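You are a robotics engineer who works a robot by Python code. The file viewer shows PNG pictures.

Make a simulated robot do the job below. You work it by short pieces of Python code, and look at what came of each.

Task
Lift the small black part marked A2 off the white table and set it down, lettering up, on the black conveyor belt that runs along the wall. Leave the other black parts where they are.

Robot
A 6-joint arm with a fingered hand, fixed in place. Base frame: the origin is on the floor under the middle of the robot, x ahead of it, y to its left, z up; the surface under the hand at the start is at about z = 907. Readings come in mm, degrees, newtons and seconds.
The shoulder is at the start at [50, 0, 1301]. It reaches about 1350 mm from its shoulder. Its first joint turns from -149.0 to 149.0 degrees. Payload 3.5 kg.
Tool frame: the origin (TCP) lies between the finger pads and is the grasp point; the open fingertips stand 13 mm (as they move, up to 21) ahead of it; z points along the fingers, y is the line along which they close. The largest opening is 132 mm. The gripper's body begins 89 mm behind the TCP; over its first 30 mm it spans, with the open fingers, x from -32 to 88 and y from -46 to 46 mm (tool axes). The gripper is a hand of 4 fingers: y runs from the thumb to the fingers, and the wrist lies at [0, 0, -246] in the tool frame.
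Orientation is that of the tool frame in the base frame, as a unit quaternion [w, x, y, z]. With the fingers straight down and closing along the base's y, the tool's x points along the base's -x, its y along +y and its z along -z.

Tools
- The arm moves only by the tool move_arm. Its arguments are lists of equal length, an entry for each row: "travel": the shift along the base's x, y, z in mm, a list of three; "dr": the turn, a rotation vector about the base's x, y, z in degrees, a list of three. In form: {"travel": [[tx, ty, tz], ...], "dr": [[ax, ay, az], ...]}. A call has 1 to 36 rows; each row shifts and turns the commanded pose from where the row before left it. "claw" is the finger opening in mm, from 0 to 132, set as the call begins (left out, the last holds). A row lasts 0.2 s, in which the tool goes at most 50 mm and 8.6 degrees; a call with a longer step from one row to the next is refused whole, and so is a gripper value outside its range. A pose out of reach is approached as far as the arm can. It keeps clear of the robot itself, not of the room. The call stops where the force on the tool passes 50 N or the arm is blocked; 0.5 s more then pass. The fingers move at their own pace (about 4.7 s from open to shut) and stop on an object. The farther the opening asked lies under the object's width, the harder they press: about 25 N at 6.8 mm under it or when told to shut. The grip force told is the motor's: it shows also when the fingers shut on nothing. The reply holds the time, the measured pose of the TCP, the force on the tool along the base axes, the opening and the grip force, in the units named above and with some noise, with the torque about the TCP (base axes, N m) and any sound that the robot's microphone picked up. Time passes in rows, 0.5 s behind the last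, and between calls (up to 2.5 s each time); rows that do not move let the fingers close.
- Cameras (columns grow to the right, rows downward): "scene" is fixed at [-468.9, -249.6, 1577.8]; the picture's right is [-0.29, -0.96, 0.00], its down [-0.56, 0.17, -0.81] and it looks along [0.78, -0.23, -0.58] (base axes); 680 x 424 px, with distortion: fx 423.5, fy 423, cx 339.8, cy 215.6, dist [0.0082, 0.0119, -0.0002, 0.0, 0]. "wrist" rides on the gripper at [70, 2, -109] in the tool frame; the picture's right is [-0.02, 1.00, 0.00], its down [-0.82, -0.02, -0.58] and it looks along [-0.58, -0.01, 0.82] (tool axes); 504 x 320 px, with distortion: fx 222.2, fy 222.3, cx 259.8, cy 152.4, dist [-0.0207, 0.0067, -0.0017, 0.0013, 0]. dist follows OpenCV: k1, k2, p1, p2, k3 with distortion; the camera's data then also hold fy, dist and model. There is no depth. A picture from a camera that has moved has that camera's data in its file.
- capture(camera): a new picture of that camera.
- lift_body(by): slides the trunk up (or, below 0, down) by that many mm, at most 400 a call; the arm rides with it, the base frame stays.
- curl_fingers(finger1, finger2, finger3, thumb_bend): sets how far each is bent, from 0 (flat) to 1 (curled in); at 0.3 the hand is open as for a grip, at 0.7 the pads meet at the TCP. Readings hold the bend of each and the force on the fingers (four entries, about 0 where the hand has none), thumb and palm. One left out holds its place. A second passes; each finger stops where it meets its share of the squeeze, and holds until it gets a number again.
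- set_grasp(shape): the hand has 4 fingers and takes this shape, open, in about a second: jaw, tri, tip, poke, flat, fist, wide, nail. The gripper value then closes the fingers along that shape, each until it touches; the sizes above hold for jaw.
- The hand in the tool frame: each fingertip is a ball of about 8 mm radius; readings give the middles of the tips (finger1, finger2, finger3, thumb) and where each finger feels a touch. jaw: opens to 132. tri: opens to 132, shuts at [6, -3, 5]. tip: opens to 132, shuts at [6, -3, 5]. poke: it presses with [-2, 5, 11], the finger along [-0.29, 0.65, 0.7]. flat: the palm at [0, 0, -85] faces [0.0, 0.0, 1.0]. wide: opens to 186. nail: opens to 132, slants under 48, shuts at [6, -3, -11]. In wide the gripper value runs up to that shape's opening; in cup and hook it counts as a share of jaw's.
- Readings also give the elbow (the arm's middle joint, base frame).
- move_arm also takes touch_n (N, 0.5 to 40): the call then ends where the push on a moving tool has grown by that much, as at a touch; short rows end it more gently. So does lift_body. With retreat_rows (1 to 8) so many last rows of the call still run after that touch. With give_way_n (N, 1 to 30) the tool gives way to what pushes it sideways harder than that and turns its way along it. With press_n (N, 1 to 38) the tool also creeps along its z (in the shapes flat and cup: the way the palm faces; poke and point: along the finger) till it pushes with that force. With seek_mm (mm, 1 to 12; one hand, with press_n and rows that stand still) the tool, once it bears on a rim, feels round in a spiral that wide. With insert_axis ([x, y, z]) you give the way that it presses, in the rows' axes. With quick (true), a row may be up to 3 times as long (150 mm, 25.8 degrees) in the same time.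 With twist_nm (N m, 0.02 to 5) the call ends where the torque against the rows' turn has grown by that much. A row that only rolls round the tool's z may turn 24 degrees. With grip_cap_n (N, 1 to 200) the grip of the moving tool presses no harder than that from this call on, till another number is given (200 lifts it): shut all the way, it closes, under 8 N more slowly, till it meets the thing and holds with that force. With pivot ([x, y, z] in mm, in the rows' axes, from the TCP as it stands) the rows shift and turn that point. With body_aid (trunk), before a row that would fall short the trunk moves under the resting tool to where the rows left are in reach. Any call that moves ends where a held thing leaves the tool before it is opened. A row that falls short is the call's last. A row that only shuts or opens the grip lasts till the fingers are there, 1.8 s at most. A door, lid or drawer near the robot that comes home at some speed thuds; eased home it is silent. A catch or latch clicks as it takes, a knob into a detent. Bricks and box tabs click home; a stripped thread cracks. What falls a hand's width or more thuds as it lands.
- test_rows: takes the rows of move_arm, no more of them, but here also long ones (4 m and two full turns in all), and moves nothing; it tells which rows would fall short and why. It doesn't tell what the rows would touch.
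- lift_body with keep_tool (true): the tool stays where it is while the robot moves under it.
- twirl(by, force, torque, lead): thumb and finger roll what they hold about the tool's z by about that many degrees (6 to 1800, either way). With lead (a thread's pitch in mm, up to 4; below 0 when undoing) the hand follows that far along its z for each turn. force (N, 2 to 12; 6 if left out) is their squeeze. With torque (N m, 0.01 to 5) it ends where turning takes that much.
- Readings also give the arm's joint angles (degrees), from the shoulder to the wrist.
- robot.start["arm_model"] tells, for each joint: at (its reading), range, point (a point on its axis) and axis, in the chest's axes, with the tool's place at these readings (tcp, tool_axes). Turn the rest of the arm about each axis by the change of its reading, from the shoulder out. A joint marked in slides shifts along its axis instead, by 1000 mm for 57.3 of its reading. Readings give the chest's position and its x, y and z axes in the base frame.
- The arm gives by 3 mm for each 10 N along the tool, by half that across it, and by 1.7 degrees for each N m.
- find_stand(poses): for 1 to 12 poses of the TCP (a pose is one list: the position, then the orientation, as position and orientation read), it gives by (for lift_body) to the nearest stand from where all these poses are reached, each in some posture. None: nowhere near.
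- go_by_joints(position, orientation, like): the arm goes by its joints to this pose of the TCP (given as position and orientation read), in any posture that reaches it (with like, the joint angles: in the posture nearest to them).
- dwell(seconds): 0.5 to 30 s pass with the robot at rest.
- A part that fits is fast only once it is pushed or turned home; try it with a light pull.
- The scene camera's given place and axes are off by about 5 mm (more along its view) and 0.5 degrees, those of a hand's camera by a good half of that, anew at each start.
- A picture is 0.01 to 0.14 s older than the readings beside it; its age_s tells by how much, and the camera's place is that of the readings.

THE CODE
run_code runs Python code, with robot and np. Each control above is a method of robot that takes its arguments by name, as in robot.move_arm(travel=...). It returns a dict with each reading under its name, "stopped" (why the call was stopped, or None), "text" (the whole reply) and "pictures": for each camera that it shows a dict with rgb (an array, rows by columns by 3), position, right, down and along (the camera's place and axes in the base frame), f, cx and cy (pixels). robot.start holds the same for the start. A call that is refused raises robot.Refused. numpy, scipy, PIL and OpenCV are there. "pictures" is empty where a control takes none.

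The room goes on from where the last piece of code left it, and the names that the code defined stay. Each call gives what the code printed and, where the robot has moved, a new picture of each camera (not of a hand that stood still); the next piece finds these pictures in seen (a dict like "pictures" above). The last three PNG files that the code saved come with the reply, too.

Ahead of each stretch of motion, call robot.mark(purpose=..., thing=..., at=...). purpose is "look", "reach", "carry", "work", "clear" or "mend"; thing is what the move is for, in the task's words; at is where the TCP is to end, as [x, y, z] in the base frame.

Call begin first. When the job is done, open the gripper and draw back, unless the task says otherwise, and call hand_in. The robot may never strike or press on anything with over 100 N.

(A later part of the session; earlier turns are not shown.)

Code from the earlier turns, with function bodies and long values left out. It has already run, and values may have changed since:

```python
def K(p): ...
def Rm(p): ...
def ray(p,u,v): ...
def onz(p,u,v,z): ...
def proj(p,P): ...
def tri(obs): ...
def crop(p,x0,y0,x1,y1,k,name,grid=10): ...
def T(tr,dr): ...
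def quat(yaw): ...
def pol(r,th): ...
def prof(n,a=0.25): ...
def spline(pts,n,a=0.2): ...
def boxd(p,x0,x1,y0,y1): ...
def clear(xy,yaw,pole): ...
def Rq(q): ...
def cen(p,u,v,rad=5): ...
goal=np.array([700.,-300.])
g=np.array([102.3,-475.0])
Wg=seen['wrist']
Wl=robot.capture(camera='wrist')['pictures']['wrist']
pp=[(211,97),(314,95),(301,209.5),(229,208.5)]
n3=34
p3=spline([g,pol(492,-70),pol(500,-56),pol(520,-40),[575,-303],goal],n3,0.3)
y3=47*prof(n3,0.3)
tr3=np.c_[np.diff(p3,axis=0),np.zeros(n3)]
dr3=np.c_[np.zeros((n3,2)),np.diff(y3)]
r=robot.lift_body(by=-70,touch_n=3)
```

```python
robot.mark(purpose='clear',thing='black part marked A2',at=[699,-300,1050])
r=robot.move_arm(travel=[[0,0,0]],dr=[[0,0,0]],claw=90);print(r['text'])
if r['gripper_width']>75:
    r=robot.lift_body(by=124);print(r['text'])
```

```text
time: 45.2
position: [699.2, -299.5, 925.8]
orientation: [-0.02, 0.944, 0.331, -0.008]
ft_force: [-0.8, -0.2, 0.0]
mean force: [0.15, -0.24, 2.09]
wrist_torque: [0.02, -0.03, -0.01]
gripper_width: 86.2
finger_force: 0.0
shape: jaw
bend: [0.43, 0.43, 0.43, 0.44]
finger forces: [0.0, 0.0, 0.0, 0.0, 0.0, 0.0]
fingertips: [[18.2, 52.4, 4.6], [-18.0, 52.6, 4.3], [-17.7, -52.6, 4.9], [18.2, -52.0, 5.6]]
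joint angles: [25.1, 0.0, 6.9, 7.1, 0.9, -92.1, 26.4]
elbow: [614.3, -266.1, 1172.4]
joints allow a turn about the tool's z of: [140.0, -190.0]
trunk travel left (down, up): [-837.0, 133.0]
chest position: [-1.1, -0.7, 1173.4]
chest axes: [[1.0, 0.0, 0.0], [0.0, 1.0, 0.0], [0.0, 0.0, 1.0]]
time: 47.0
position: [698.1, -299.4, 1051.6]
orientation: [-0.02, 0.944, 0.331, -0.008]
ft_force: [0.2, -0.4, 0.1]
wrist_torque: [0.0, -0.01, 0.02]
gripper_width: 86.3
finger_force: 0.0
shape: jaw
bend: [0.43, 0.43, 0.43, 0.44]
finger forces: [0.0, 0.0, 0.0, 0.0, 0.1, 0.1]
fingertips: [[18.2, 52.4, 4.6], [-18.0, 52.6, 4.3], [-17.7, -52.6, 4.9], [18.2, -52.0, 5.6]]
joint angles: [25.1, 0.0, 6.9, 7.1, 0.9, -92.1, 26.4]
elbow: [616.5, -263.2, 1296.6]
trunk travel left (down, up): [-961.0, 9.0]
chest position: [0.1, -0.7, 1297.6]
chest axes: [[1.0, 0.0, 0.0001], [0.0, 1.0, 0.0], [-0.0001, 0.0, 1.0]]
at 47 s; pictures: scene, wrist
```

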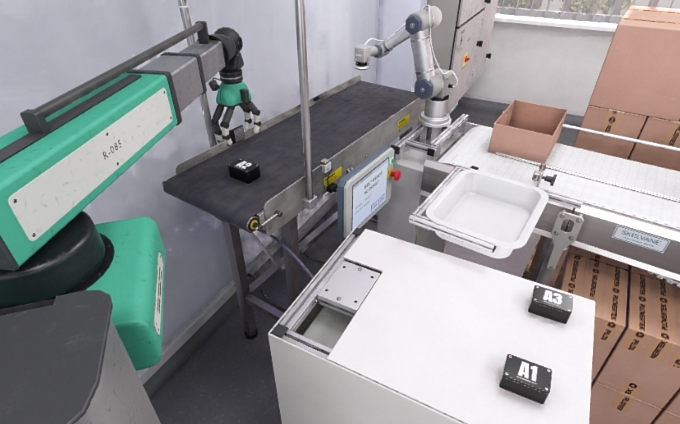

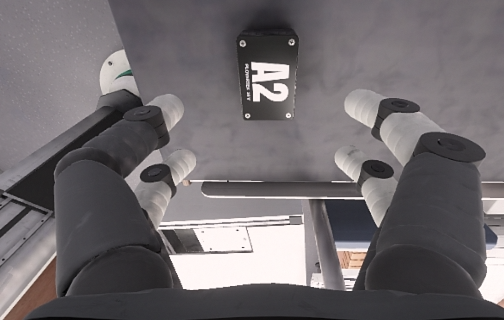

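Request:
hand_in()

```text
Handed in.
```

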